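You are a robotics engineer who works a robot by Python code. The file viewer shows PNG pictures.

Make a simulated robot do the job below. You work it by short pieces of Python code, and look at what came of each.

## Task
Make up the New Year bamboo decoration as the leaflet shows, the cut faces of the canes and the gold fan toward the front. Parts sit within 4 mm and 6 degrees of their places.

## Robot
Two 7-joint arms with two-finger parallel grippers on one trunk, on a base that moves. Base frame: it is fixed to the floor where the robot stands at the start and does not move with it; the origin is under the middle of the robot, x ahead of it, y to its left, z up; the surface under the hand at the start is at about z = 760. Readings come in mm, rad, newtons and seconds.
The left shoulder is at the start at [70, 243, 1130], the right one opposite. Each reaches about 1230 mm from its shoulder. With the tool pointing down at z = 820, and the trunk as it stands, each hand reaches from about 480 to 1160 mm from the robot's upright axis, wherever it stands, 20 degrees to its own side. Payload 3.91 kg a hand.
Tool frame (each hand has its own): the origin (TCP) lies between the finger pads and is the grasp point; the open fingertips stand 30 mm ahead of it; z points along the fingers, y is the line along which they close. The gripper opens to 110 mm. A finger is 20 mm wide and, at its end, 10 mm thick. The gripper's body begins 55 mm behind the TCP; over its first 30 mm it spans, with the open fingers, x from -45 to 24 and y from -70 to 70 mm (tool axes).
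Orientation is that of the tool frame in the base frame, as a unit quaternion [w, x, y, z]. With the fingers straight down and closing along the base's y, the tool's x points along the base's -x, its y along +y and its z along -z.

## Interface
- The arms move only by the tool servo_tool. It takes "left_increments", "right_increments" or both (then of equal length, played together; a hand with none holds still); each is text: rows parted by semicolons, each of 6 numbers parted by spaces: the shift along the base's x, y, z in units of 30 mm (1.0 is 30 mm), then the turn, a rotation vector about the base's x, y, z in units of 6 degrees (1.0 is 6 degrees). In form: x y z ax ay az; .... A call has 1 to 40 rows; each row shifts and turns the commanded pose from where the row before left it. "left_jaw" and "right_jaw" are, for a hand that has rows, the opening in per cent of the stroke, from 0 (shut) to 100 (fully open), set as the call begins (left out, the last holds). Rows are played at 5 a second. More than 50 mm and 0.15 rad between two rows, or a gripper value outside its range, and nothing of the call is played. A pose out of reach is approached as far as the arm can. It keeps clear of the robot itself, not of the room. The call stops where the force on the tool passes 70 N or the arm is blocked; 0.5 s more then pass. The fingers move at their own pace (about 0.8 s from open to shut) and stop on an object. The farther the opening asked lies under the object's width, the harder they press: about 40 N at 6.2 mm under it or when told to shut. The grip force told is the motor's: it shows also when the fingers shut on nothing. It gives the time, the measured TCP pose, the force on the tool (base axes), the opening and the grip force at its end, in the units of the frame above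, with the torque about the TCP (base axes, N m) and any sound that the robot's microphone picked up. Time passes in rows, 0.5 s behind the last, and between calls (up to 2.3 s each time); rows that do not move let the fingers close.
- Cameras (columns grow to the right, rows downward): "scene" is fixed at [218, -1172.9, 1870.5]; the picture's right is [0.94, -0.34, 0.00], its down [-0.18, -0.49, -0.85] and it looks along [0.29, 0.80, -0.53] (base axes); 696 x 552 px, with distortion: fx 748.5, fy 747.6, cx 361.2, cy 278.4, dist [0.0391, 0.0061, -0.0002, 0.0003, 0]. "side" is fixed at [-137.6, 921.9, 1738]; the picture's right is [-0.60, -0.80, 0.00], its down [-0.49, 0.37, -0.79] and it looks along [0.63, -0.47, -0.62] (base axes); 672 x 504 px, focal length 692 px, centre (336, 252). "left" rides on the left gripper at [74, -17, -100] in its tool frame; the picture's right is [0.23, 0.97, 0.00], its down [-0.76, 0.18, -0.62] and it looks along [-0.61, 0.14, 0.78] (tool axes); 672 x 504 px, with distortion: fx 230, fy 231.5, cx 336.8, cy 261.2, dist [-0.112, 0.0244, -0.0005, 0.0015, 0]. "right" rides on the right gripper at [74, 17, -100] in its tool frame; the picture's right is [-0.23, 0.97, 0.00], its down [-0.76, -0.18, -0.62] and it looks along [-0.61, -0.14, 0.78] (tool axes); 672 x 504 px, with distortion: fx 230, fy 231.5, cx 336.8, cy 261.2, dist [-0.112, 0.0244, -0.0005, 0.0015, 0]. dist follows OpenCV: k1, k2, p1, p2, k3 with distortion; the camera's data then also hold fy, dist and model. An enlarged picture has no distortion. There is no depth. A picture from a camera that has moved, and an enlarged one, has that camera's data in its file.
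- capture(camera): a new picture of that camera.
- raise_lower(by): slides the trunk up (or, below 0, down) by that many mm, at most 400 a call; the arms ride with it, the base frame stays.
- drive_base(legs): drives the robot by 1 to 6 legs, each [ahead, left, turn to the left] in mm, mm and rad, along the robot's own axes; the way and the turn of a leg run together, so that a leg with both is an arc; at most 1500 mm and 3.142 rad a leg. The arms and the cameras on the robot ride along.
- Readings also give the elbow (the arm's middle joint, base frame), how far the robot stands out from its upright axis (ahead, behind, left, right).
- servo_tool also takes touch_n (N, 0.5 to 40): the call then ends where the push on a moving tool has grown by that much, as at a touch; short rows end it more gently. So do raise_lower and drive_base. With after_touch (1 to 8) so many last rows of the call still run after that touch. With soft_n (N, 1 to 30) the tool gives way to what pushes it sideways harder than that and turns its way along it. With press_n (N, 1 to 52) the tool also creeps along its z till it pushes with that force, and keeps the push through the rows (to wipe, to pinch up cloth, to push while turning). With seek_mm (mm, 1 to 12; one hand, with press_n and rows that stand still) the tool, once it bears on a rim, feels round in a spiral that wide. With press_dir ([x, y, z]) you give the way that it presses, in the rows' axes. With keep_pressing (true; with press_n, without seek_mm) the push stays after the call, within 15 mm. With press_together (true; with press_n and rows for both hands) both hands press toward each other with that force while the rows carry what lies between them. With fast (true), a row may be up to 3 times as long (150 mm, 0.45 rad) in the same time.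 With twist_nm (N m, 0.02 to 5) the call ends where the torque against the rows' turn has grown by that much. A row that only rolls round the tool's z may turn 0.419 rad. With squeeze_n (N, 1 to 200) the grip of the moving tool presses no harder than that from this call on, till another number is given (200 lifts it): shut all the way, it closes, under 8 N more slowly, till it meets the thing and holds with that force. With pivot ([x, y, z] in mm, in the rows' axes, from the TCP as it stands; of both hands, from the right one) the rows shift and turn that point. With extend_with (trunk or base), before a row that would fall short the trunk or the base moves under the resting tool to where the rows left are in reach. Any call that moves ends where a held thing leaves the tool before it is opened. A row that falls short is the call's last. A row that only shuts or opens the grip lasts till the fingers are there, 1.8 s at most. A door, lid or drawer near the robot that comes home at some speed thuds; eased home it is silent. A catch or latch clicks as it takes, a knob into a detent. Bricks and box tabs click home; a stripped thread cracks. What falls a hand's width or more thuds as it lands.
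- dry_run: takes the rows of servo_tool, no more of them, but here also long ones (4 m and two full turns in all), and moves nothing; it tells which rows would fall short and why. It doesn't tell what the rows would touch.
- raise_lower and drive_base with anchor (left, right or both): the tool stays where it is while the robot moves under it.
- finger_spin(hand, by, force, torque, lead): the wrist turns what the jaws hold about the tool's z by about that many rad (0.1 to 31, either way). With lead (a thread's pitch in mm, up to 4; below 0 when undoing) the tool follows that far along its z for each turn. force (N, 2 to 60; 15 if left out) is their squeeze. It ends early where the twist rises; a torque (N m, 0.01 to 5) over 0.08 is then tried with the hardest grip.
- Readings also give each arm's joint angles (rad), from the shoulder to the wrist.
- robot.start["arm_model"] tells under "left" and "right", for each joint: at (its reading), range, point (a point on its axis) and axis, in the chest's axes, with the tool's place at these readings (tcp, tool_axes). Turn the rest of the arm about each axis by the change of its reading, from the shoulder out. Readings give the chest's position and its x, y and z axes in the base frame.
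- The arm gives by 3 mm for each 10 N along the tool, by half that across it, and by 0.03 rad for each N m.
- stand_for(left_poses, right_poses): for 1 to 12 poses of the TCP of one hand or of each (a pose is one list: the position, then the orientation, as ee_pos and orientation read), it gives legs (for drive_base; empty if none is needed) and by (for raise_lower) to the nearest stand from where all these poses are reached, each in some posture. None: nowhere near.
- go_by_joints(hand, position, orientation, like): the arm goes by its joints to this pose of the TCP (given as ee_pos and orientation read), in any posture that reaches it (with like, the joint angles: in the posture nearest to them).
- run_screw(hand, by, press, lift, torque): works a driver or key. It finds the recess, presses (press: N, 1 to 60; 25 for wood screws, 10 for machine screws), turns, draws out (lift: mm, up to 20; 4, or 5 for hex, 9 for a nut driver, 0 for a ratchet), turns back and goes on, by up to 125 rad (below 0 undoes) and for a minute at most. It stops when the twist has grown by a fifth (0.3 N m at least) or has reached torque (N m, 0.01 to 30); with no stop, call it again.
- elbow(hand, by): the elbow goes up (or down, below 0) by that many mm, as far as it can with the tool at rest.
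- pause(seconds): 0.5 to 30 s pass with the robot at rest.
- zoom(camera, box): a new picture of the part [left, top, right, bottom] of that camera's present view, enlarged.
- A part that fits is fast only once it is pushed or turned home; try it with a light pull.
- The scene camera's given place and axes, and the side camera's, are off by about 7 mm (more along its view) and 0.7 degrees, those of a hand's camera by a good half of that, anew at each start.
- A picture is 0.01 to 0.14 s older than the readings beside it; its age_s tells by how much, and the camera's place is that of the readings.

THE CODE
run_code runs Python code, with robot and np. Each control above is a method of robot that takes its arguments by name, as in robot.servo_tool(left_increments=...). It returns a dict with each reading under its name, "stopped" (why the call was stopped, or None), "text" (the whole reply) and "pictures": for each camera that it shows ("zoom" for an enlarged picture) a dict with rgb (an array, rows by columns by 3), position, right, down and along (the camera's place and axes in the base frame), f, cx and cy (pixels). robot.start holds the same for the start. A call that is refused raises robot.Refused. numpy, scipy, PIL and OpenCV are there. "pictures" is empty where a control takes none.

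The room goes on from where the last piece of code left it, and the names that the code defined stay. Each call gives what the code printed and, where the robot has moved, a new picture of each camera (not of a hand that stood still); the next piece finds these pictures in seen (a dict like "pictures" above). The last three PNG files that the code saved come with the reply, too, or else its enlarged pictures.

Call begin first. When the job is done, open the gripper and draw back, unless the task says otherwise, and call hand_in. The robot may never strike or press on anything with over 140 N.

Request:
begin()

```text
The code runs in /workdir/runs/start0.
time_s: 0.0
left_ee_pos: [394.6, 505.5, 1106.1]
left_orientation: [0.0, 0.0, 1.0, -0.001]
left_force: [-0.5, 0.8, 1.2]
left_torque: [-0.01, 0.0, 0.0]
left_width: 109.9
left_gripper_force: 0.0
left_joint angles: [0.529, 2.25, -0.443, 2.409, 2.101, -1.272, 0.431]
left_elbow: [-66.2, 673.7, 1428.8]
right_ee_pos: [749.9, 84.2, 1062.1]
right_orientation: [0.001, -0.001, 1.0, 0.0]
right_force: [0.5, 0.3, 0.4]
right_torque: [0.01, 0.0, -0.03]
right_width: 109.9
right_gripper_force: 0.0
right_joint angles: [1.384, 0.26, -1.084, 1.663, 1.408, -2.014, 1.321]
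right_elbow: [593.2, -348.4, 1049.6]
trunk travel left (down, up): [-575.0, 365.0]
robot x, y, heading: [-1.0, -0.9, 0.001]
stands out: [806.0, 270.0, 776.0, 433.0]
chest position: [7.1, 4.7, 1129.5]
chest axes: [[1.0, 0.0, -0.0068], [0.0, 1.0, -0.0036], [0.0068, 0.0036, 1.0]]
at 0 s; pictures: scene, right, left, side
```

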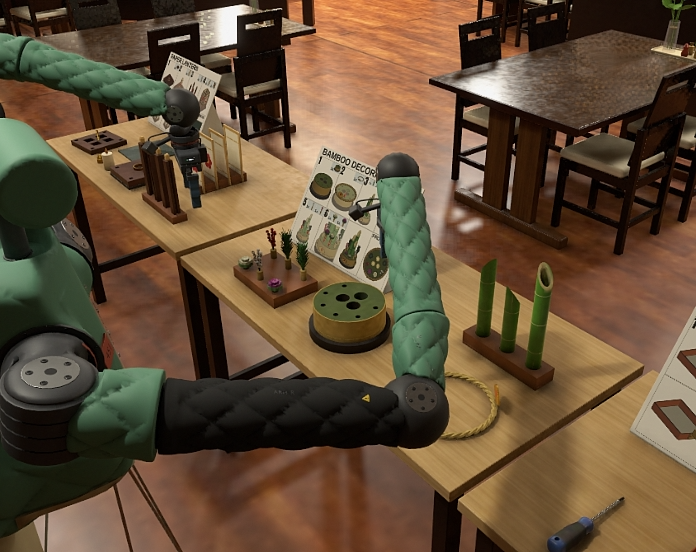

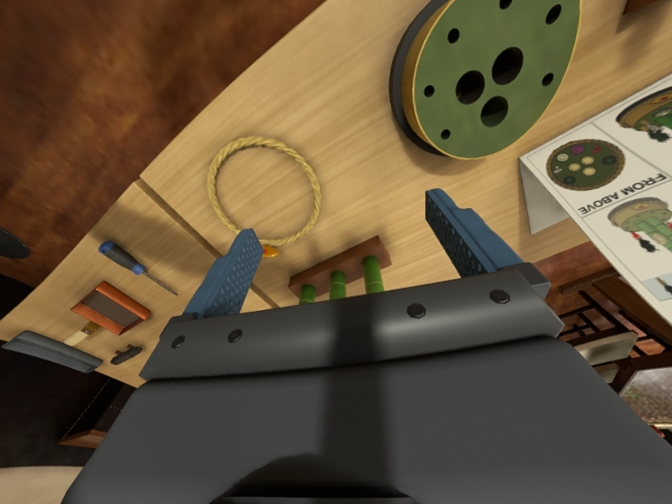

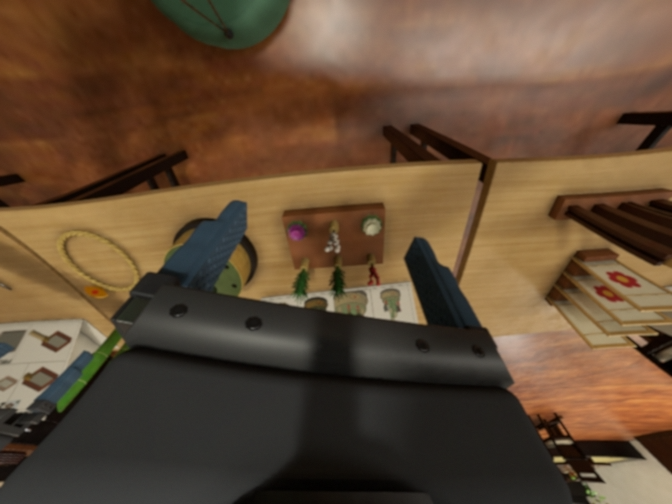

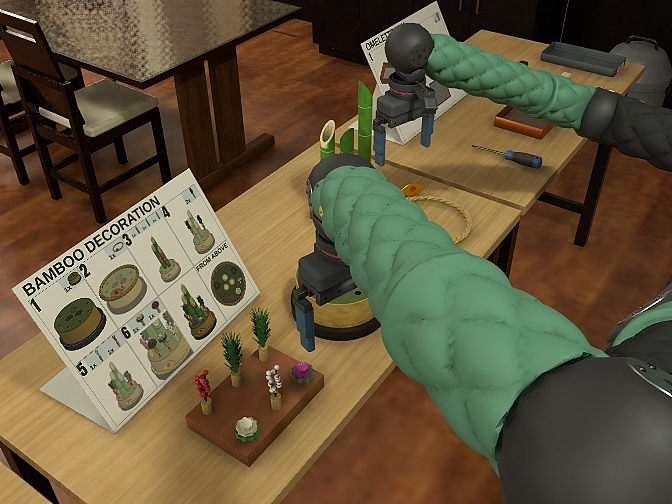

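```python
from PIL import Image
print(robot.start.keys())
print(robot.start['arm_model'])
def save(p,name):
    Image.fromarray(p['rgb']).save(name)
r=robot.zoom(camera='side',box=[0,160,270,440])
print(r['text'])
save(r['pictures']['zoom'],'z1.png')
r=robot.zoom(camera='side',box=[30,260,170,365])
save(r['pictures']['zoom'],'z2.png')
r=robot.zoom(camera='side',box=[120,180,260,285])
save(r['pictures']['zoom'],'z3.png')
```

```text
dict_keys(['stopped', 'text', 'time_s', 'left_ee_pos', 'left_orientation', 'left_force', 'left_torque', 'left_width', 'left_gripper_force', 'left_joint angles', 'left_elbow', 'right_ee_pos', 'right_orientation', 'right_force', 'right_torque', 'right_width', 'right_gripper_force', 'right_joint angles', 'right_elbow', 'trunk travel left (down, up)', 'robot x, y, heading', 'stands out', 'chest position', 'chest axes', 'pictures', 'arm_model'])
{'left': {'at': [0.52936, 2.25025, -0.44331, 2.40873, 2.10068, -1.27147, 0.43057], 'range': [[-1.15192, 2.96706], [-0.40143, 2.56563], [-2.56563, 2.56563], [0.03491, 2.51327], [-2.86234, 2.86234], [-2.00713, 2.00713], [-3.00197, 3.00197]], 'point': [[62.3, 151.8, 1.7], [62.3, 238.4, 2.0], [10.2, 364.3, 90.1], [-76.2, 668.1, 302.2], [81.3, 631.4, 274.8], [377.3, 496.7, 177.7], [378.0, 497.0, 122.7]], 'axis': [[0.0, -1.0, -0.0036], [0.8596, -0.0018, 0.5109], [0.3211, -0.7759, -0.543], [-0.0097, 0.5706, -0.8212], [-0.8722, 0.3968, 0.2861], [-0.4171, -0.9088, -0.011], [-0.0129, -0.0062, 0.9999]], 'slides': [False, False, False, False, False, False, False], 'tcp': [379.8, 497.8, -12.3], 'tool_axes': [[-0.9999, -0.0001, -0.0129], [-0.0002, 1.0, 0.0062], [0.0129, 0.0062, -0.9999]]}, 'right': {'at': [1.3837, 0.25936, -1.08402, 1.66295, 1.40796, -2.01394, 1.32069], 'range': [[-1.15192, 2.96706], [-0.40143, 2.56563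], [-2.56563, 2.56563], [0.03491, 2.51327], [-2.86234, 2.86234], [-2.00713, 2.00713], [-3.00197, 3.00197]], 'point': [[62.3, -159.9, 0.6], [62.3, -246.5, 0.3], [216.5, -288.1, -28.0], [587.9, -353.2, -78.2], [658.9, -220.4, -13.5], [732.9, 75.9, 134.8], [733.7, 76.2, 79.9]], 'axis': [[0.0, -1.0, -0.0036], [-0.1793, 0.0035, -0.9838], [0.9509, -0.2558, -0.1742], [0.0404, -0.4553, 0.8894], [0.218, 0.8727, 0.4369], [0.9688, -0.2477, 0.0114], [0.0133, 0.006, -0.9999]], 'slides': [False, False, False, False, False, False, False], 'tcp': [735.4, 77.0, -55.1], 'tool_axes': [[-0.9999, 0.0001, -0.0133], [0.0001, 1.0, 0.006], [0.0133, 0.006, -0.9999]]}}
1.80 times; it has an f, cx and cy of its own
at 0 s; pictures: z1.png, z2.png, z3.png
```

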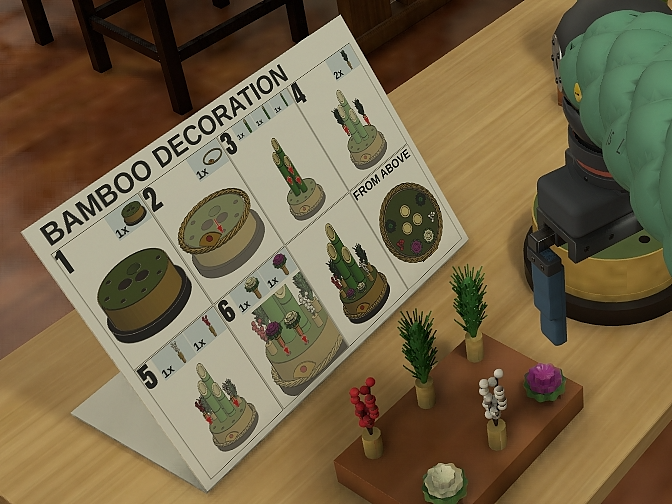

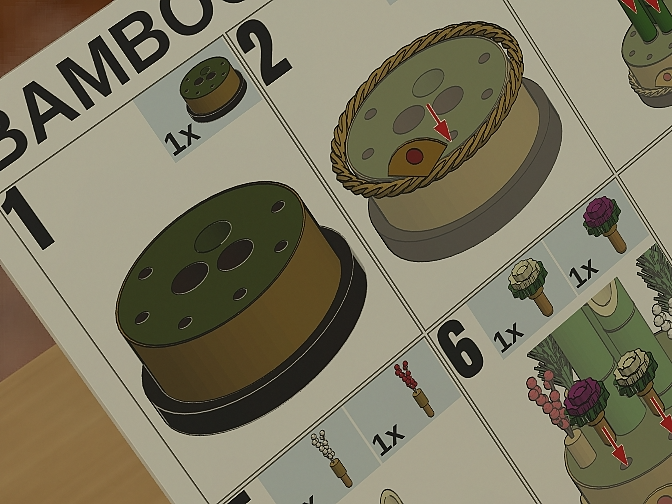

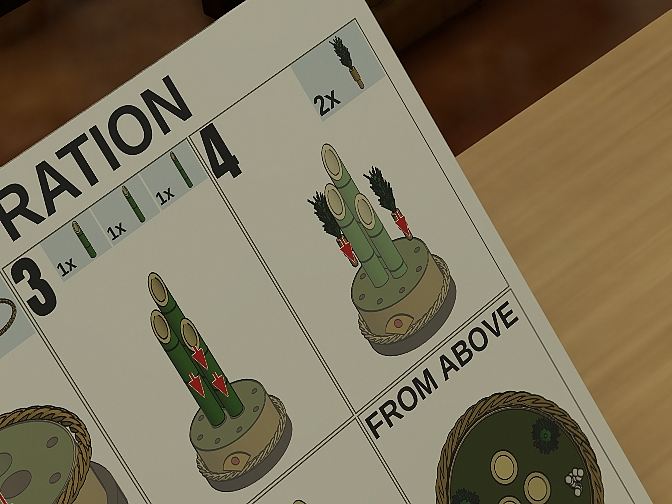

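```python
import cv2
def zoom(cam,box,name=None):
    r=robot.zoom(camera=cam,box=[int(b) for b in box])
    p=r['pictures']['zoom']
    if name: save(p,name)
    return p
# mosaic of leaflet at 6x
s=seen['side'] if 'seen' in globals() and 'side' in seen else robot.start['pictures']['side']
print({k:v for k,v in s.items() if k!='rgb'})
S=6
x0,y0,x1,y1=0,160,280,440
mos=np.zeros(((y1-y0)*S,(x1-x0)*S,3),np.uint8)
tiles=[]
for yy in range(y0,y1,70):
    for xx in range(x0,x1,93):
        p=zoom('side',[xx,yy,xx+112,yy+84]); tiles.append(p)
print({k:v for k,v in p.items() if k!='rgb'},p['rgb'].shape)
```

```text
{'position': array([-137.6,  921.9, 1738. ]), 'right': array([-0.5998, -0.8001,  0.    ]), 'down': array([-0.493 ,  0.3696, -0.7876]), 'along': array([ 0.6302, -0.4724, -0.6162]), 'f': 692.4, 'cx': 336.0, 'cy': 252.0, 'age_s': 0.089}
{'position': array([-137.6,  921.9, 1738. ]), 'right': array([-0.5998, -0.8001,  0.    ]), 'down': array([-0.493 ,  0.3696, -0.7876]), 'along': array([ 0.6302, -0.4724, -0.6162]), 'f': 4154.2, 'cx': 342.0, 'cy': -708.0, 'age_s': 0.089} (504, 672, 3)
at 0 s; pictures: 018_zoom.png, 019_zoom.png, 020_zoom.png
```

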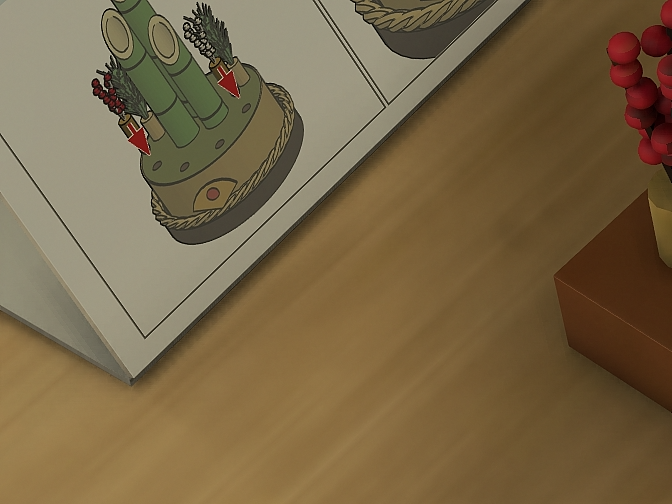

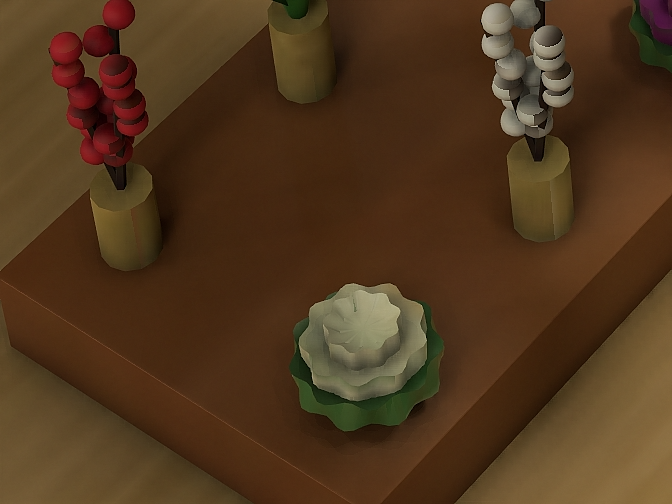

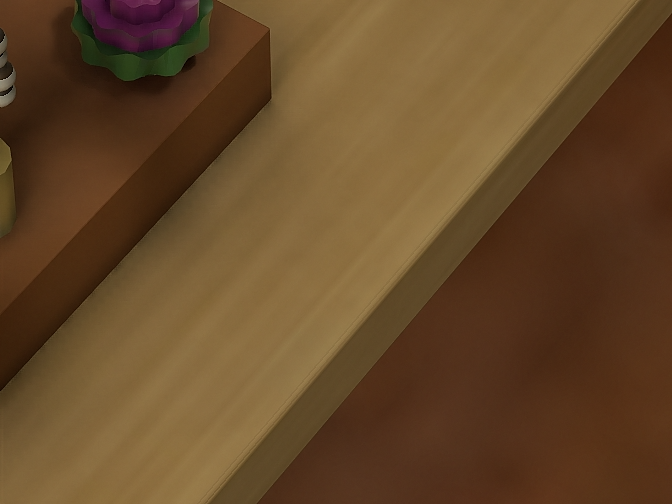

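```python
mos=np.zeros((2200,2200,3),np.uint8)
for p in tiles:
    ox=int(round(336*6-p['cx']))-x0*6; oy=int(round(252*6-p['cy']))-y0*6
    mos[oy:oy+504,ox:ox+672]=p['rgb']
# corners in side picture from z1 (1.8x, box centre 135,300)
def z1(u,v): return ((u-336)/1.8+135, (v-252)/1.8+300)
# z1 clipped? use side coordinates
src=np.float32([[12,288],[189,168],[260,294],[115,433]])
src=(src-[x0,y0])*6
W,H=2000,1400
M=cv2.getPerspectiveTransform(src.astype(np.float32),np.float32([[0,0],[W,0],[W,H],[0,H]]))
rect=cv2.warpPerspective(mos,M,(W,H),flags=cv2.INTER_CUBIC)
rect=np.clip(rect.astype(float)*1.5,0,255).astype(np.uint8)
Image.fromarray(rect).save('rect.png')
Image.fromarray(rect[750:,1000:]).save('rect2.png')
Image.fromarray(rect[750:,:1000]).save('rect3.png')
```

```text
Traceback (most recent call last):
  File "code3", line 5, in <module>
    mos[oy:oy+504,ox:ox+672]=p['rgb']
    ~~~^^^^^^^^^^^^^^^^^^^^^
ValueError: could not broadcast input array from shape (504,672,3) into shape (504,526,3)
at 0 s; pictures: none, as the robot has not moved
```

```python
mos=np.zeros((2600,2600,3),np.uint8)
for p in tiles:
    ox=int(round(336*6-p['cx']))-x0*6; oy=int(round(252*6-p['cy']))-y0*6
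    mos[oy:oy+504,ox:ox+672]=p['rgb']
src=np.float32([[12,288],[189,168],[260,294],[115,433]])
src=(src-[x0,y0])*6
W,H=2000,1400
M=cv2.getPerspectiveTransform(src.astype(np.float32),np.float32([[0,0],[W,0],[W,H],[0,H]]))
rect=cv2.warpPerspective(mos,M,(W,H),flags=cv2.INTER_CUBIC)
rect=np.clip(rect.astype(float)*1.5,0,255).astype(np.uint8)
Image.fromarray(rect).save('rect.png')
Image.fromarray(rect[750:,1000:]).save('rect2.png')
Image.fromarray(rect[750:,:1000]).save('rect3.png')
```

```text
at 0 s; pictures: rect.png, rect2.png, rect3.png
```

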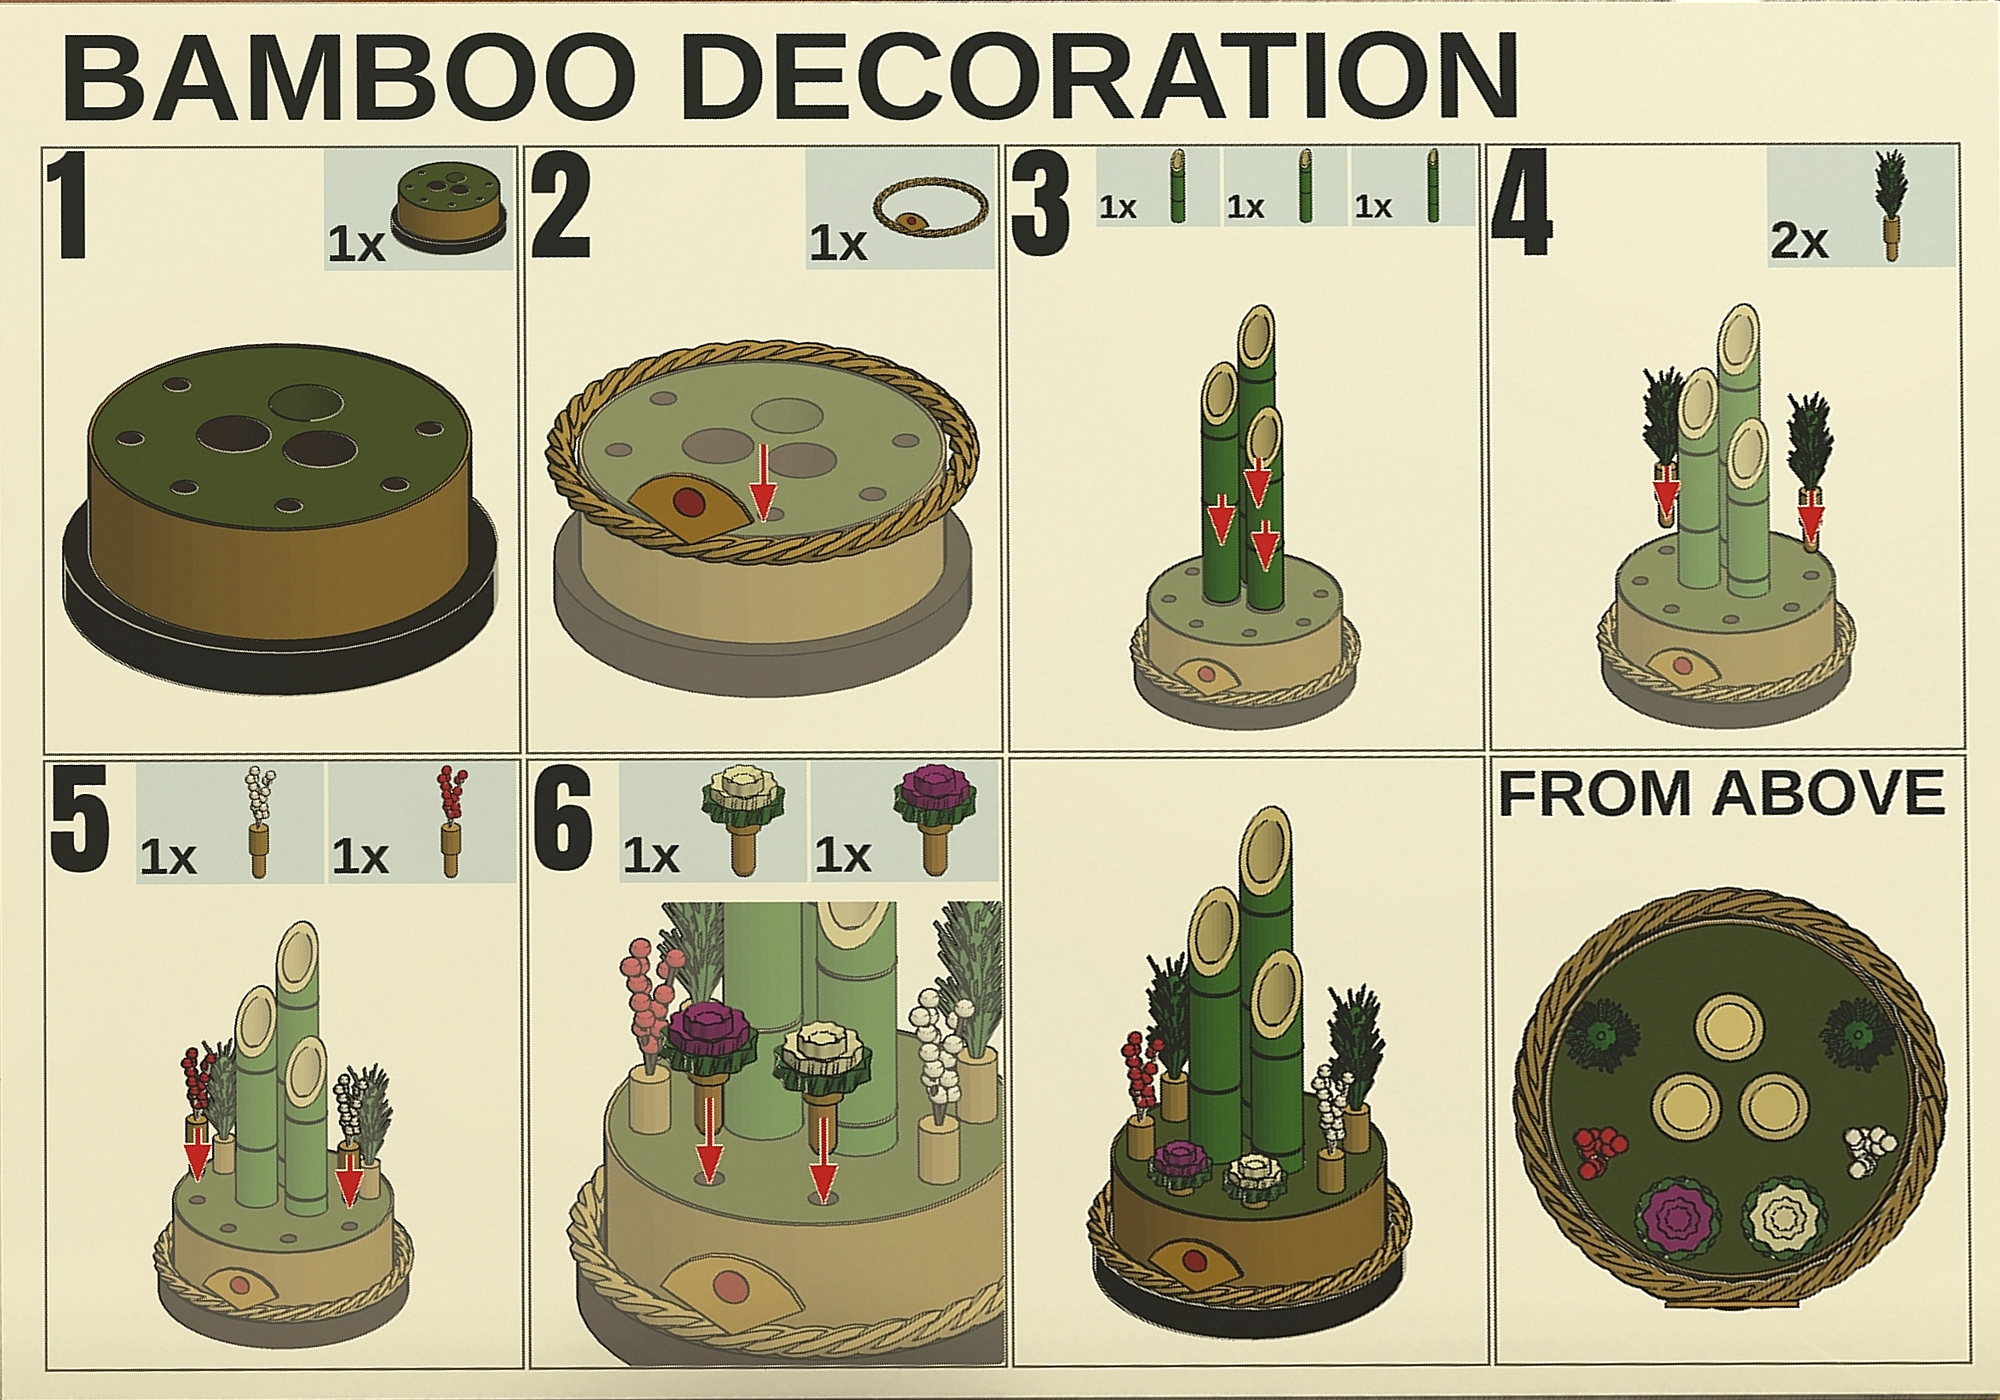

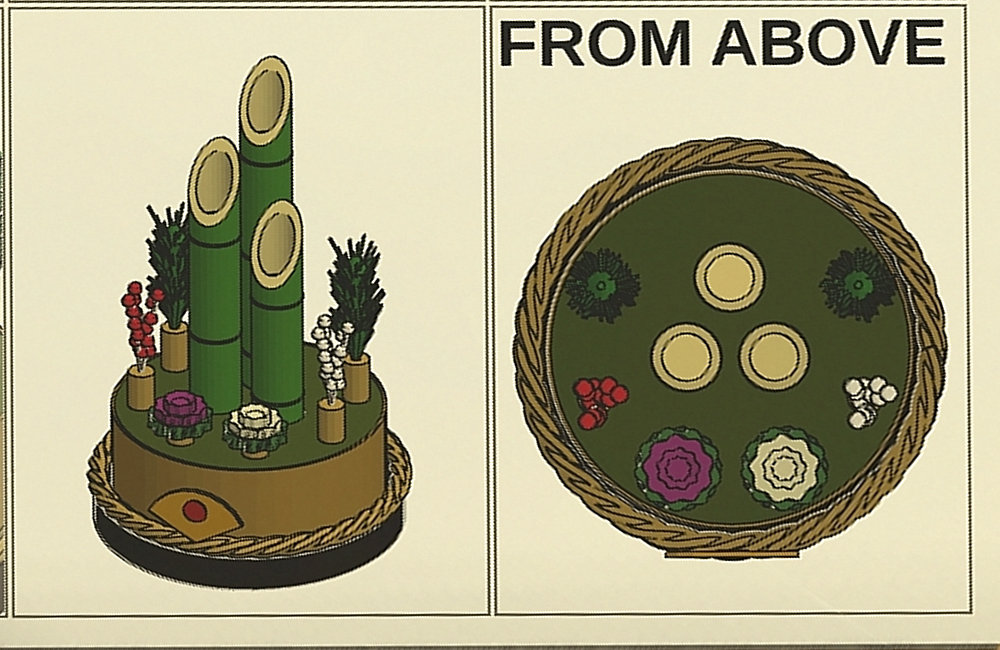

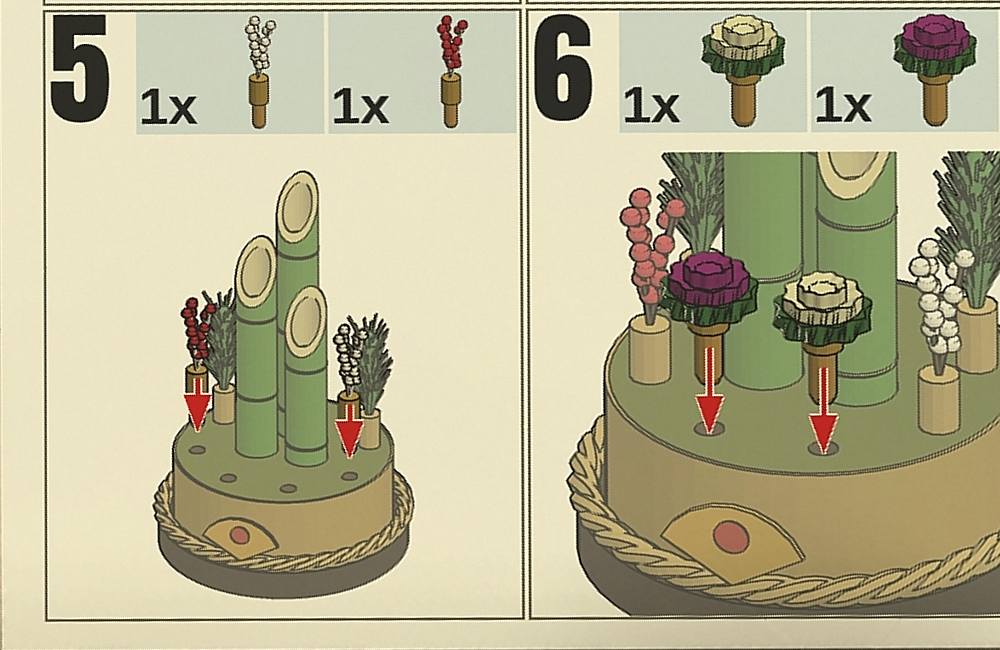

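```python
a=zoom('scene',[220,215,420,375],'a.png')
b=zoom('scene',[410,245,610,445],'b.png')
c=zoom('right',[180,0,600,320],'c.png')
for p in (a,b,c): print({k:v for k,v in p.items() if k!='rgb'})
```

```text
{'position': array([  218. , -1172.9,  1870.5]), 'right': array([ 0.9403, -0.3404,  0.    ]), 'down': array([-0.1789, -0.4941, -0.8508]), 'along': array([ 0.2896,  0.8   , -0.5255]), 'f': 2567.1, 'cx': 488.9, 'cy': 217.4, 'age_s': 0.077}
{'position': array([  218. , -1172.9,  1870.5]), 'right': array([ 0.9403, -0.3404,  0.    ]), 'down': array([-0.1789, -0.4941, -0.8508]), 'along': array([ 0.2896,  0.8   , -0.5255]), 'f': 2056.2, 'cx': -59.2, 'cy': 91.8, 'age_s': 0.077}
{'position': array([ 677.1,  101.3, 1163.5]), 'right': array([ 0.2272,  0.9738, -0.0014]), 'down': array([ 0.762 , -0.1769,  0.6229]), 'along': array([ 0.6064, -0.1426, -0.7823]), 'f': 319.2, 'cx': 254.3, 'cy': 413.3, 'age_s': 0.043}
at 0 s; pictures: a.png, b.png, c.png
```

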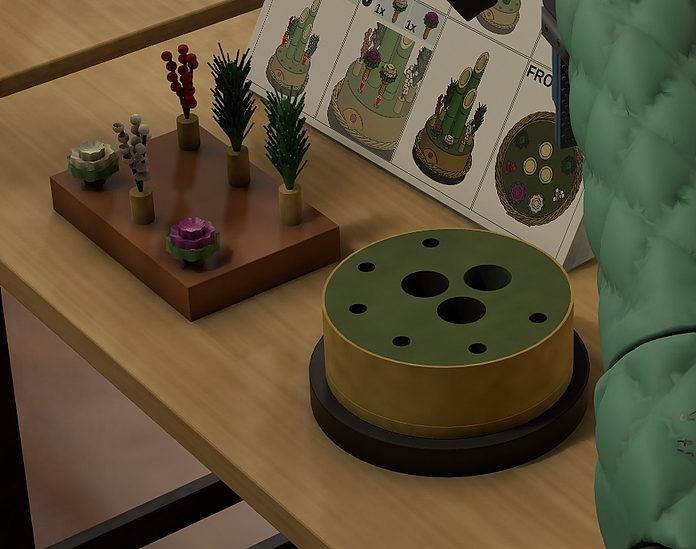

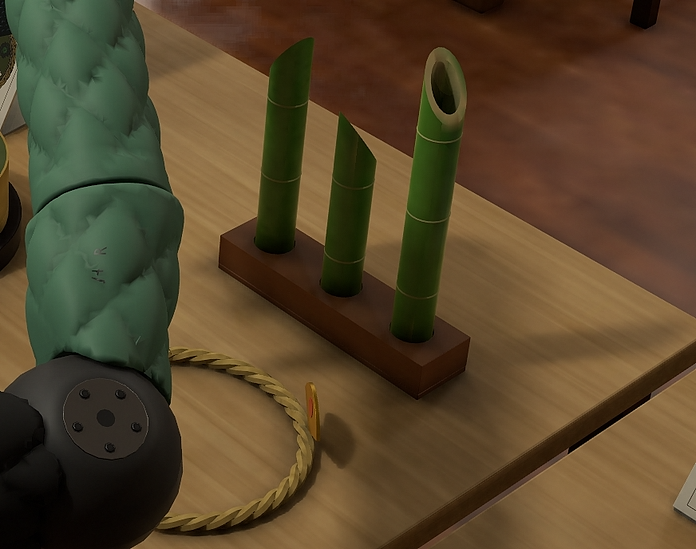

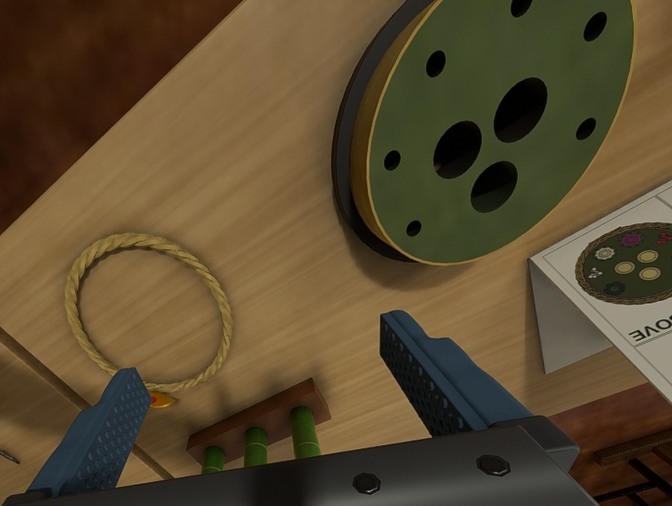

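```python
from scipy.spatial.transform import Rotation as Rot
from scipy.optimize import least_squares
np.set_printoptions(precision=2,suppress=True,linewidth=150)
def ray(p,u,v):
    if 'dist' in p and p['dist'] is not None and np.any(p['dist']):
        K=np.array([[p['f'],0,p['cx']],[0,p.get('fy',p['f']),p['cy']],[0,0,1]])
        x,y=cv2.undistortPointsIter(np.array([[[u,v]]],float),K,np.array(p['dist'],float),None,None,(3,100,1e-9))[0,0]
    else:
        x=(u-p['cx'])/p['f']; y=(v-p['cy'])/p.get('fy',p['f'])
    d=x*np.array(p['right'])+y*np.array(p['down'])+np.array(p['along'])
    return np.array(p['position'],float),d/np.linalg.norm(d)
def onz(p,u,v,z):
    o,d=ray(p,u,v); return o+d*(z-o[2])/d[2]
def proj(p,X):
    X=np.atleast_2d(X)-np.array(p['position'])
    x=X@p['right']; y=X@p['down']; z=X@p['along']
    x=x/z;y=y/z
    if 'dist' in p and p['dist'] is not None:
        k1,k2,p1,p2,k3=p['dist']; r2=x*x+y*y; g=1+k1*r2+k2*r2*r2+k3*r2**3
        x,y=x*g+2*p1*x*y+p2*(r2+2*x*x), y*g+p1*(r2+2*y*y)+2*p2*x*y
    return np.stack([x*p['f']+p['cx'],y*p.get('fy',p['f'])+p['cy']],1)
def tri(obs):
    A=np.zeros((3,3));B=np.zeros(3);rs=[ray(*o) for o in obs]
    for o,d in rs:
        Mx=np.eye(3)-np.outer(d,d);A+=Mx;B+=Mx@o
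    X=np.linalg.solve(A,B)
    return X,[float(np.linalg.norm(np.cross(X-o,d))) for o,d in rs]
print('holes')
for pa,pc in [((487,277),(494,186)),((425,284),(520,110)),((461,310),(457,149)),((537,318),(414,228)),((477,348),(392,160)),((401,341),(436,63)),((366,267),(595,26)),((431,243),(586,129))]:
    print(tri([(a,*pa),(c,*pc)]))
sd=robot.start['pictures']['side']; sc=robot.start['pictures']['scene']
print('tray', [onz(a,*q,790) for q in [(188,287),(52,178),(340,228)]],onz(a,191,319,760))
print('plants')
for pa,ps in [((188,117),(205,398)),((238,150),(236,373)),((290,188),(264,346)),((142,193),(275,395)),((192,228),(302,369)),((92,152),(246,425))]:
    print(tri([(a,*pa),(sd,*ps)]))
print('ring',[onz(c,*q,765) for q in [(130,238),(71,300),(228,325),(160,387)]])
print('canes',[onz(b,*q,790) for q in [(275,243),(342,285),(413,330)]])
print(tri([(b,440,48),(sd,331,121)]),tri([(b,312,38),(sd,360,81)]))
print(robot.start['pictures']['right'].keys())
```

```text
holes
(array([734.97, 268.05, 875.27]), [3.024263000997326, 3.0242630009976454])
(array([693.28, 276.91, 873.41]), [1.2881438446313151, 1.28814384463141])
(array([706.22, 240.21, 871.31]), [2.4161778948749015, 2.4161778948749078])
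(array([752.37, 215.66, 868.58]), [3.7888000199977014, 3.7888000199976366])
(array([702.55, 197.12, 867.69]), [2.540545702841958, 2.540545702842014])
(array([657.74, 223.01, 867.46]), [1.0556703975936563, 1.0556703975935913])
(array([662.31, 311.69, 872.76]), [0.6357911376256025, 0.6357911376255905])
(array([712.78, 319.65, 878.15]), [0.908822414543314, 0.908822414543333])
tray [array([561.77, 455.04, 790.  ]), array([496.99, 652.07, 790.  ]), array([696.6 , 497.25, 790.  ])] [562.37 455.49 760.  ]
plants
(array([608.87, 639.69, 830.  ]), [3.0817708770462664, 3.0817708770463814])
(array([630.03, 569.51, 830.13]), [6.295517706671508, 6.295517706671889])
(array([653.12, 496.52, 831.98]), [5.249886042374773, 5.249886042374536])
(array([546.43, 540.64, 826.33]), [3.017860573499942, 3.0178605734998216])
(array([567.95, 471.49, 828.47]), [4.792410767142328, 4.792410767142402])
(array([521.92, 612.89, 828.1 ]), [3.9579045775199795, 3.957904577519886])
ring [array([712.36, -49.28, 765.  ]), array([ 758.76, -152.69,  765.  ]), array([834.45,  28.7 , 765.  ]), array([904.99, -97.52, 765.  ])]
canes [array([1006.74,  128.6 ,  790.  ]), array([1032.26,   53.43,  790.  ]), array([1057.41,  -22.23,  790.  ])]
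(array([1075.3 ,   44.83,  995.07]), [30.320878870226814, 30.320878870226572]) (array([ 963.17,   21.3 , 1085.14]), [15.925922670666006, 15.925922670665754])
dict_keys(['position', 'right', 'down', 'along', 'f', 'cx', 'cy', 'fy', 'dist', 'model', 'age_s', 'rgb'])
at 0 s; pictures: none, as the robot has not moved
```

```python
ST={'r':robot.start}
def upd(r):
    ST['r']=r
    if r.get('stopped'): print('STOPPED:',r['stopped'])
    return r
def q2R(q): return Rot.from_quat([q[1],q[2],q[3],q[0]]).as_matrix()
def R2q(R):
    x,y,z,w=Rot.from_matrix(R).as_quat(); return [float(w),float(x),float(y),float(z)]
def pose(h,r=None):
    r=r or ST['r']; return np.array(r[h+'_ee_pos'],float),q2R(r[h+'_orientation'])
def rows_to(p0,R0,p1,R1,step=25,astep=5,nmin=1):
    dp=np.array(p1,float)-p0; rv=np.degrees(Rot.from_matrix(R1@R0.T).as_rotvec())
    n=int(max(nmin,np.ceil(np.linalg.norm(dp)/step),np.ceil(np.linalg.norm(rv)/astep)))
    return [np.r_[dp/n/30,rv/n/6] for _ in range(n)]
def fmt(rows): return '; '.join(' '.join('%.5f'%x for x in r) for r in rows)
def servo(h,rows,jaw=None,**kw):
    k={h+'_increments':fmt(rows)}
    if jaw is not None: k[h+'_jaw']=float(np.clip(jaw/110*100,0,100))
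    return upd(robot.servo_tool(**k,**kw))
def show(h):
    r=ST['r']; print(h,'pos',r[h+'_ee_pos'],'z',pose(h)[1][:,2],'y',pose(h)[1][:,1],'F',r[h+'_force'],'T',r[h+'_torque'],'w',r[h+'_width'],'gf',r[h+'_gripper_force'],'\n   q',r[h+'_joint angles'],'elbow',r[h+'_elbow'],'t',r['time_s'])
print(onz(sc,178,257,760),onz(sc,455,500,760),onz(sc,643,363,760))
print(upd(robot.raise_lower(by=80))['text'])
print(upd(robot.drive_base(legs=[[0,0,0.32]]))['text'])
```

```text
[362.16 815.06 760.  ] [ 724.3  -298.38  760.  ] [1328.55  -69.77  760.  ]
time_s: 1.6
left_ee_pos: [395.2, 505.6, 1187.6]
left_orientation: [0.0, 0.0, 1.0, -0.001]
left_force: [-0.7, -0.5, -0.6]
left_torque: [0.03, -0.02, -0.03]
left_width: 109.9
left_gripper_force: 0.0
left_joint angles: [0.529, 2.251, -0.443, 2.409, 2.103, -1.272, 0.429]
left_elbow: [-65.0, 673.0, 1507.9]
right_ee_pos: [750.5, 83.4, 1142.2]
right_orientation: [0.0, -0.001, 1.0, 0.0]
right_force: [-0.3, 0.5, 0.8]
right_torque: [-0.03, 0.03, -0.02]
right_width: 109.9
right_gripper_force: 0.2
right_joint angles: [1.384, 0.26, -1.084, 1.663, 1.41, -2.016, 1.321]
right_elbow: [595.7, -350.1, 1126.2]
trunk travel left (down, up): [-655.0, 285.0]
robot x, y, heading: [-1.0, -0.9, 0.001]
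stands out: [806.0, 270.0, 776.0, 433.0]
chest position: [8.1, 3.4, 1208.3]
chest axes: [[1.0, 0.0, -0.0069], [0.0, 1.0, -0.0036], [0.0069, 0.0036, 1.0]]
time_s: 3.0
left_ee_pos: [223.7, 602.2, 1186.6]
left_orientation: [-0.001, -0.155, 0.988, -0.001]
left_force: [0.5, -0.4, 0.0]
left_torque: [-0.02, -0.03, 0.0]
left_width: 109.9
left_gripper_force: 0.1
left_joint angles: [0.527, 2.251, -0.438, 2.409, 2.105, -1.272, 0.431]
left_elbow: [-266.6, 620.2, 1509.2]
right_ee_pos: [689.8, 309.0, 1141.8]
right_orientation: [-0.001, -0.154, 0.988, -0.002]
right_force: [0.0, 0.3, -0.2]
right_torque: [-0.02, 0.03, -0.02]
right_width: 109.9
right_gripper_force: 0.1
right_joint angles: [1.384, 0.26, -1.084, 1.663, 1.41, -2.016, 1.321]
right_elbow: [674.1, -152.2, 1127.5]
trunk travel left (down, up): [-654.0, 286.0]
robot x, y, heading: [3.5, -0.8, 0.315]
stands out: [807.0, 270.0, 776.0, 434.0]
chest position: [7.9, 6.4, 1208.2]
chest axes: [[0.9522, 0.3052, -0.0073], [-0.3053, 0.9523, -0.0031], [0.006, 0.0051, 1.0]]
at 3 s; pictures: scene, right, left, side
```

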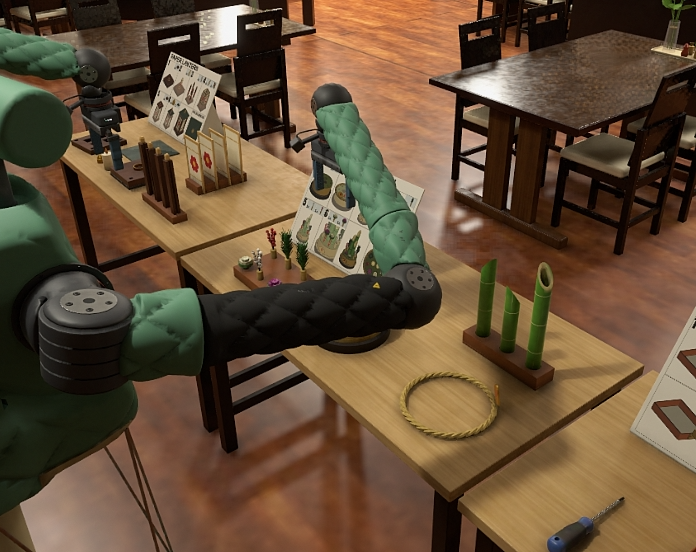

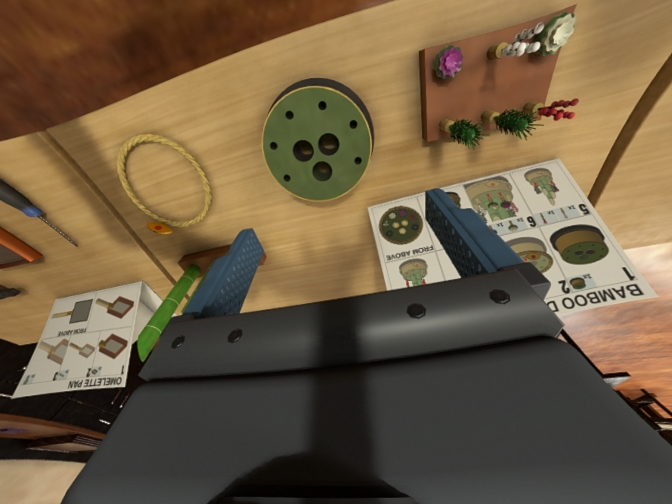

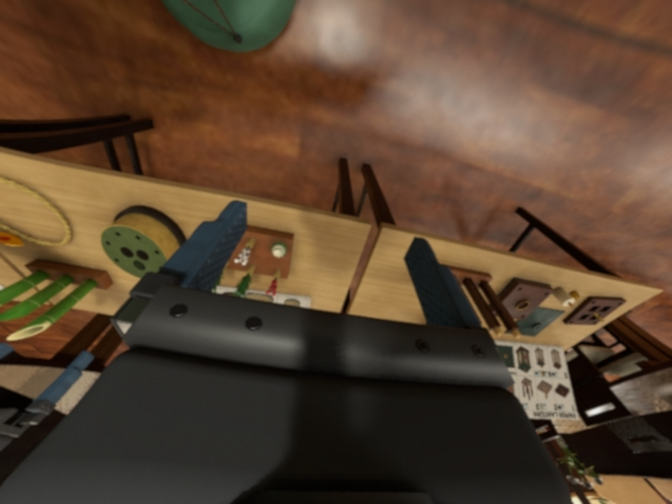

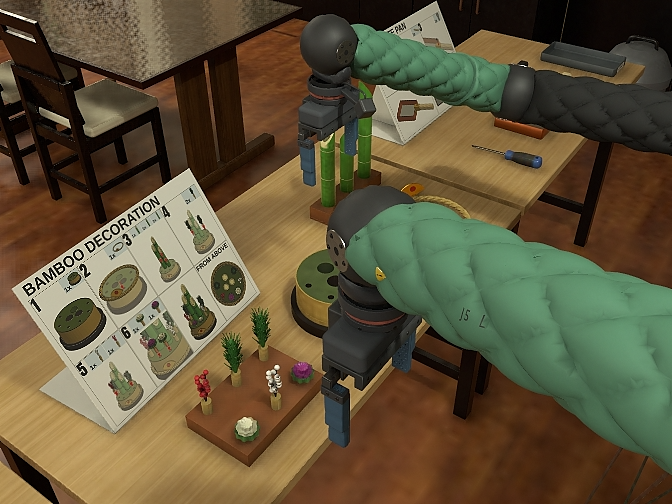

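```python
TH=0.315
RT=Rot.from_euler('z',TH).as_matrix()
def W(u,v=None,z=None):
    p=np.array(u,float) if v is None else np.array([u,v,z],float)
    return RT@p
def Tt(p): return np.array(p,float)@RT
RD=np.array([[-1,0,0],[0,1,0],[0,0,-1.]])
def ori(yaw=0,tilt=0,roll=0):
    # yaw about vertical (deg, table frame), tilt = fingers lean from straight down toward the heading, roll about tool z
    return RT@Rot.from_euler('z',yaw,degrees=True).as_matrix()@Rot.from_euler('y',-tilt,degrees=True).as_matrix()@RD@Rot.from_euler('z',roll,degrees=True).as_matrix()
def show(h):
    r=ST['r']; p,R=pose(h)
    print(h,'T-pos',Tt(p),'z',Tt(R[:,2]).round(3).tolist(),'y',Tt(R[:,1]).round(3).tolist(),'F',Tt(r[h+'_force']),'Tq',Tt(r[h+'_torque']),'w',r[h+'_width'],'gf',r[h+'_gripper_force'],'\n   q',r[h+'_joint angles'],'elbowT',Tt(r[h+'_elbow']),'t',r['time_s'])
def plan(h,wps,step=25,astep=5):
    p,R=pose(h); rows=[]
    for pt,Rw in wps:
        pw=W(pt) if pt is not None else p
        Rw=R if Rw is None else Rw
        rows+=rows_to(p,R,pw,Rw,step,astep); p,R=pw,Rw
    return rows
def dry(h,wps):
    rows=plan(h,wps,step=60,astep=15)
    return robot.dry_run(**{h+'_increments':fmt(rows)})['text']
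def go(h,pt=None,R=None,jaw=None,step=25,astep=5,hold=1,**kw):
    rows=plan(h,[(pt,R)],step,astep)+[np.zeros(6)]*hold
    while rows:
        r=servo(h,rows[:40],jaw,**kw); rows=rows[40:]
        if r.get('stopped'): break
    return r
VIEWS=[]
def look(h,X,rad,name=None,store=True):
    p=robot.capture(camera=h)['pictures'][h]
    X=W(X); c=proj(p,X)[0]; d=np.linalg.norm(X-p['position'])
    hw=max(56,rad/d*p['f']*1.33*1.15) if h in('left','right') else max(58,rad/d*p['f']*1.33)
    hh=hw*0.75
    H_,W_=p['rgb'].shape[:2]
    cx=np.clip(c[0],hw,W_-hw); cy=np.clip(c[1],hh,H_-hh)
    z=zoom(h,[cx-hw,cy-hh,cx+hw,cy+hh],name)
    z=dict(z); z['cam']=h
    if h in('left','right'): z['tcp']=pose(h)
    if store: VIEWS.append(z)
    return z
print(Tt([705,260,850]))
TUB=np.array([750,30,840.])
look('right',TUB,100,'v0.png')
print(dry('right',[([760,0,1000],ori(0,0))]))
go('right',[760,0,1000],ori(0,0)); show('right')
look('right',TUB,100,'v1.png')
print(ST['r']['text'])
```

```text
[750.86  28.79 850.  ]
every row is in reach
right T-pos [ 760.67   -0.49 1001.1 ] z [-0.0, -0.002, -1.0] y [0.004, 1.0, -0.002] F [ 0.38  0.19 -0.1 ] Tq [ 0.01 -0.    0.04] w 109.9 gf 0.3 
   q [1.415, 0.478, -1.393, 1.751, 1.449, -1.696, 1.251] elbowT [ 559.57 -463.05 1138.1 ] t 5.6
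time_s: 5.6
left_ee_pos: [222.5, 601.3, 1185.4]
left_orientation: [-0.001, -0.155, 0.988, -0.001]
left_force: [0.1, -0.5, 0.3]
left_torque: [0.0, 0.01, 0.01]
left_width: 109.9
left_gripper_force: 0.1
left_joint angles: [0.532, 2.25, -0.443, 2.405, 2.105, -1.276, 0.428]
left_elbow: [-269.4, 620.2, 1504.2]
right_ee_pos: [723.4, 235.2, 1001.1]
right_orientation: [0.0, -0.155, 0.988, -0.001]
right_force: [0.3, 0.3, -0.1]
right_torque: [0.01, 0.0, 0.04]
right_width: 109.9
right_gripper_force: 0.3
right_joint angles: [1.415, 0.478, -1.393, 1.751, 1.449, -1.696, 1.251]
right_elbow: [675.5, -266.9, 1138.1]
right joints allow a turn about the tool's z of: [1.745, -4.189]
trunk travel left (down, up): [-654.0, 286.0]
robot x, y, heading: [3.5, -0.8, 0.315]
stands out: [815.0, 270.0, 775.0, 538.0]
chest position: [6.3, 5.0, 1206.6]
chest axes: [[0.9523, 0.3052, -0.0067], [-0.3052, 0.9523, -0.0027], [0.0056, 0.0047, 1.0]]
at 6 s; pictures: scene, right, side, v0.png, v1.png
```

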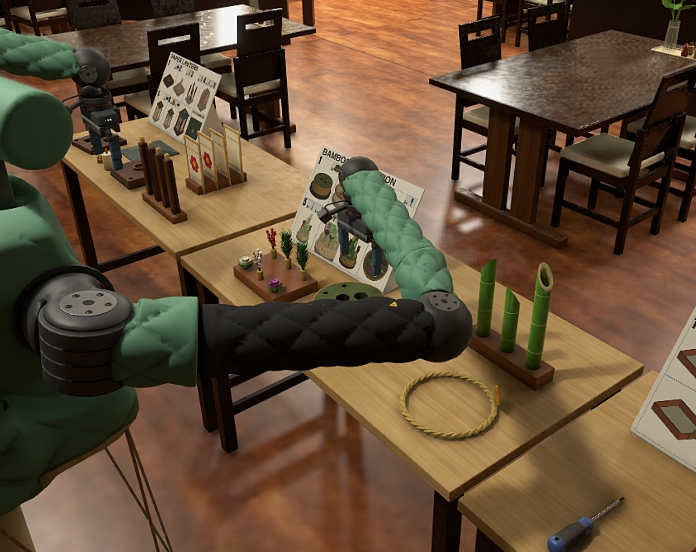

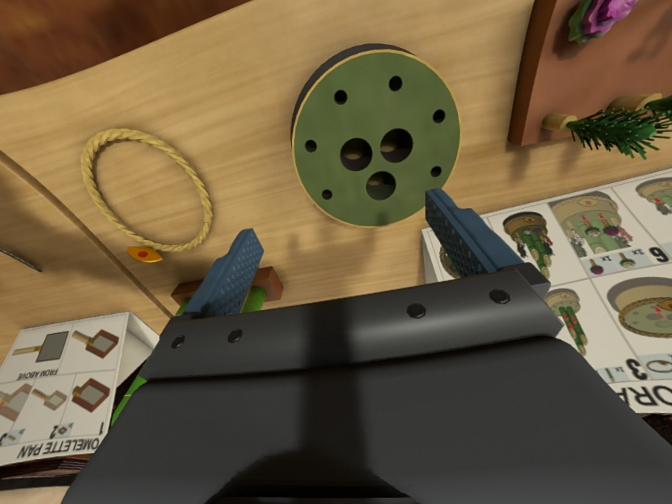

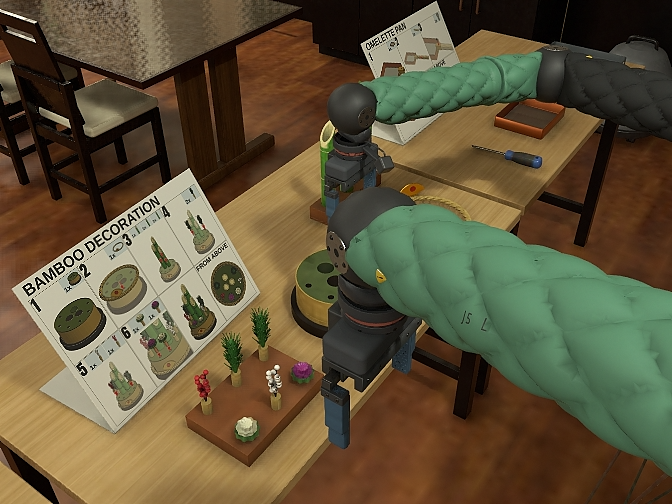

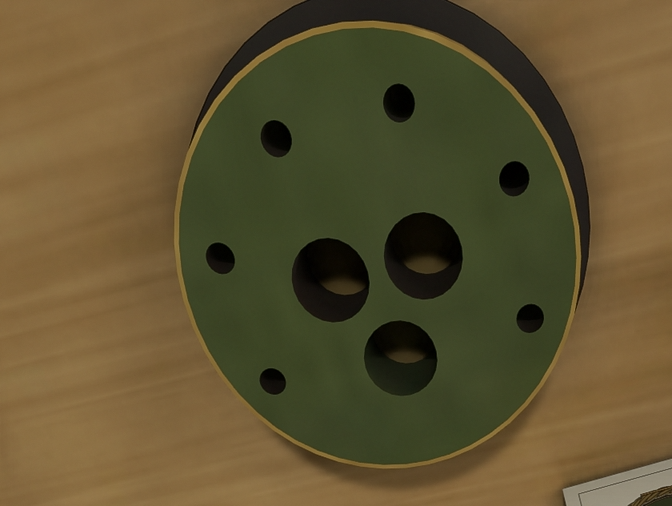

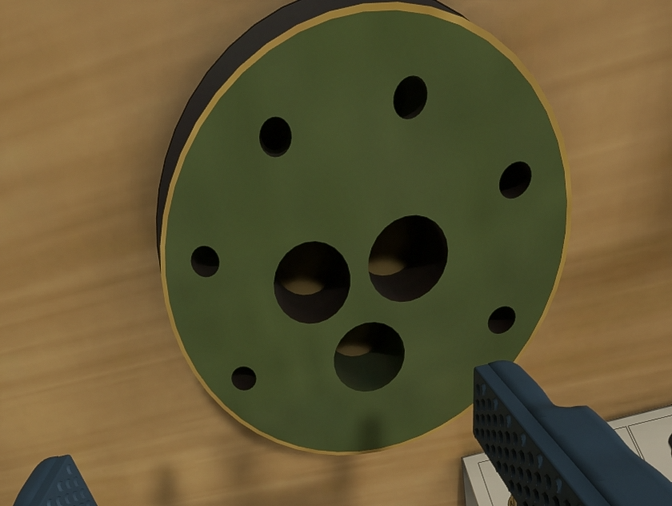

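```python
TUB=np.array([742,28,845.])
vs=[([740,20,940],ori(0,0)),([730,-30,950],ori(40,0)),([750,-20,960],ori(80,0)),([690,0,960],ori(20,25)),([660,20,940],ori(0,45)),([720,70,960],ori(-35,10)),([750,50,1000],ori(-70,0)),([780,20,1020],ori(0,-15))]
for i,(pt,R) in enumerate(vs):
    d=dry('right',[(pt,R)])
    if 'every row' not in d: print(i,d); continue
    go('right',pt,R,hold=2); show('right')
    look('right',TUB,110)
ims=[cv2.resize(v['rgb'],(448,336)) for v in VIEWS[2:]]
while len(ims)%3: ims.append(ims[0]*0)
Image.fromarray(np.vstack([np.hstack(ims[i:i+3]) for i in range(0,len(ims),3)])).save('m.png')
```

```text
right T-pos [736.42  18.66 940.2 ] z [0.002, 0.002, -1.0] y [-0.002, 1.0, 0.002] F [ 0.16 -0.47 -0.2 ] Tq [ 0.   -0.02 -0.02] w 109.9 gf 0.0 
   q [1.351, 0.463, -1.436, 1.782, 1.379, -1.637, 1.29] elbowT [ 559.93 -454.86 1105.3 ] t 6.8
right T-pos [731.39 -28.39 950.1 ] z [-0.003, 0.004, -1.0] y [-0.646, 0.763, 0.004] F [-0.63 -0.    0.5 ] Tq [-0.02  0.02 -0.01] w 109.9 gf 0.1 
   q [1.377, 0.552, -1.456, 1.836, 1.414, -1.621, 0.564] elbowT [ 537.46 -494.76 1121.3 ] t 8.9
right T-pos [749.22 -18.53 961.1 ] z [-0.001, -0.005, -1.0] y [-0.984, 0.177, 0.0] F [ 0.22 -0.28  0.  ] Tq [ 0.02  0.02 -0.03] w 109.9 gf 0.0 
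   q [1.421, 0.52, -1.478, 1.785, 1.442, -1.616, -0.143] elbowT [ 550.97 -481.07 1138.7 ] t 11.0
right T-pos [690.52  -3.4  958.3 ] z [0.402, 0.139, -0.905] y [-0.339, 0.941, -0.006] F [0.47 0.16 0.3 ] Tq [-0.02  0.03  0.01] w 109.9 gf 0.0 
   q [1.286, 0.602, -1.407, 2.1, 0.967, -1.494, 1.107] elbowT [ 515.54 -522.32 1082.8 ] t 14.1
right T-pos [659.75  19.98 940.2 ] z [0.708, 0.008, -0.706] y [-0.008, 1.0, 0.003] F [-0.03 -0.41  1.1 ] Tq [ 0.01 -0.04  0.  ] w 109.9 gf 0.1 
   q [1.211, 0.524, -1.496, 2.21, 0.459, -1.689, 1.559] elbowT [ 524.32 -482.48 1039.5 ] t 15.9
right T-pos [720.    71.24 959.2 ] z [0.14, -0.108, -0.984] y [0.578, 0.816, -0.008] F [-0.41  0.03  0.6 ] Tq [-0.05 -0.03 -0.03] w 109.9 gf 0.0 
   q [1.339, 0.351, -1.403, 1.81, 1.215, -1.785, 2.011] elbowT [ 578.97 -399.32 1093.2 ] t 18.4
right T-pos [ 747.62   50.46 1002.2 ] z [0.001, 0.004, -1.0] y [0.94, 0.342, 0.003] F [ 0.28  0.22 -0.2 ] Tq [-0.02 -0.   -0.01] w 109.9 gf 0.1 
   q [1.347, 0.387, -1.309, 1.731, 1.388, -1.766, 2.515] elbowT [ 574.14 -418.99 1105.9 ] t 20.5
right T-pos [ 782.53   17.2  1020.2 ] z [-0.257, 0.001, -0.966] y [-0.001, 1.0, 0.001] F [ 0.07 -0.44 -1.  ] Tq [ 0.02 -0.04  0.  ] w 109.9 gf 0.0 
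   q [1.447, 0.394, -1.4, 1.546, 1.689, -1.791, 1.171] elbowT [ 579.05 -415.86 1153.7 ] t 24.0
at 24 s; pictures: scene, right, side, m.png
```

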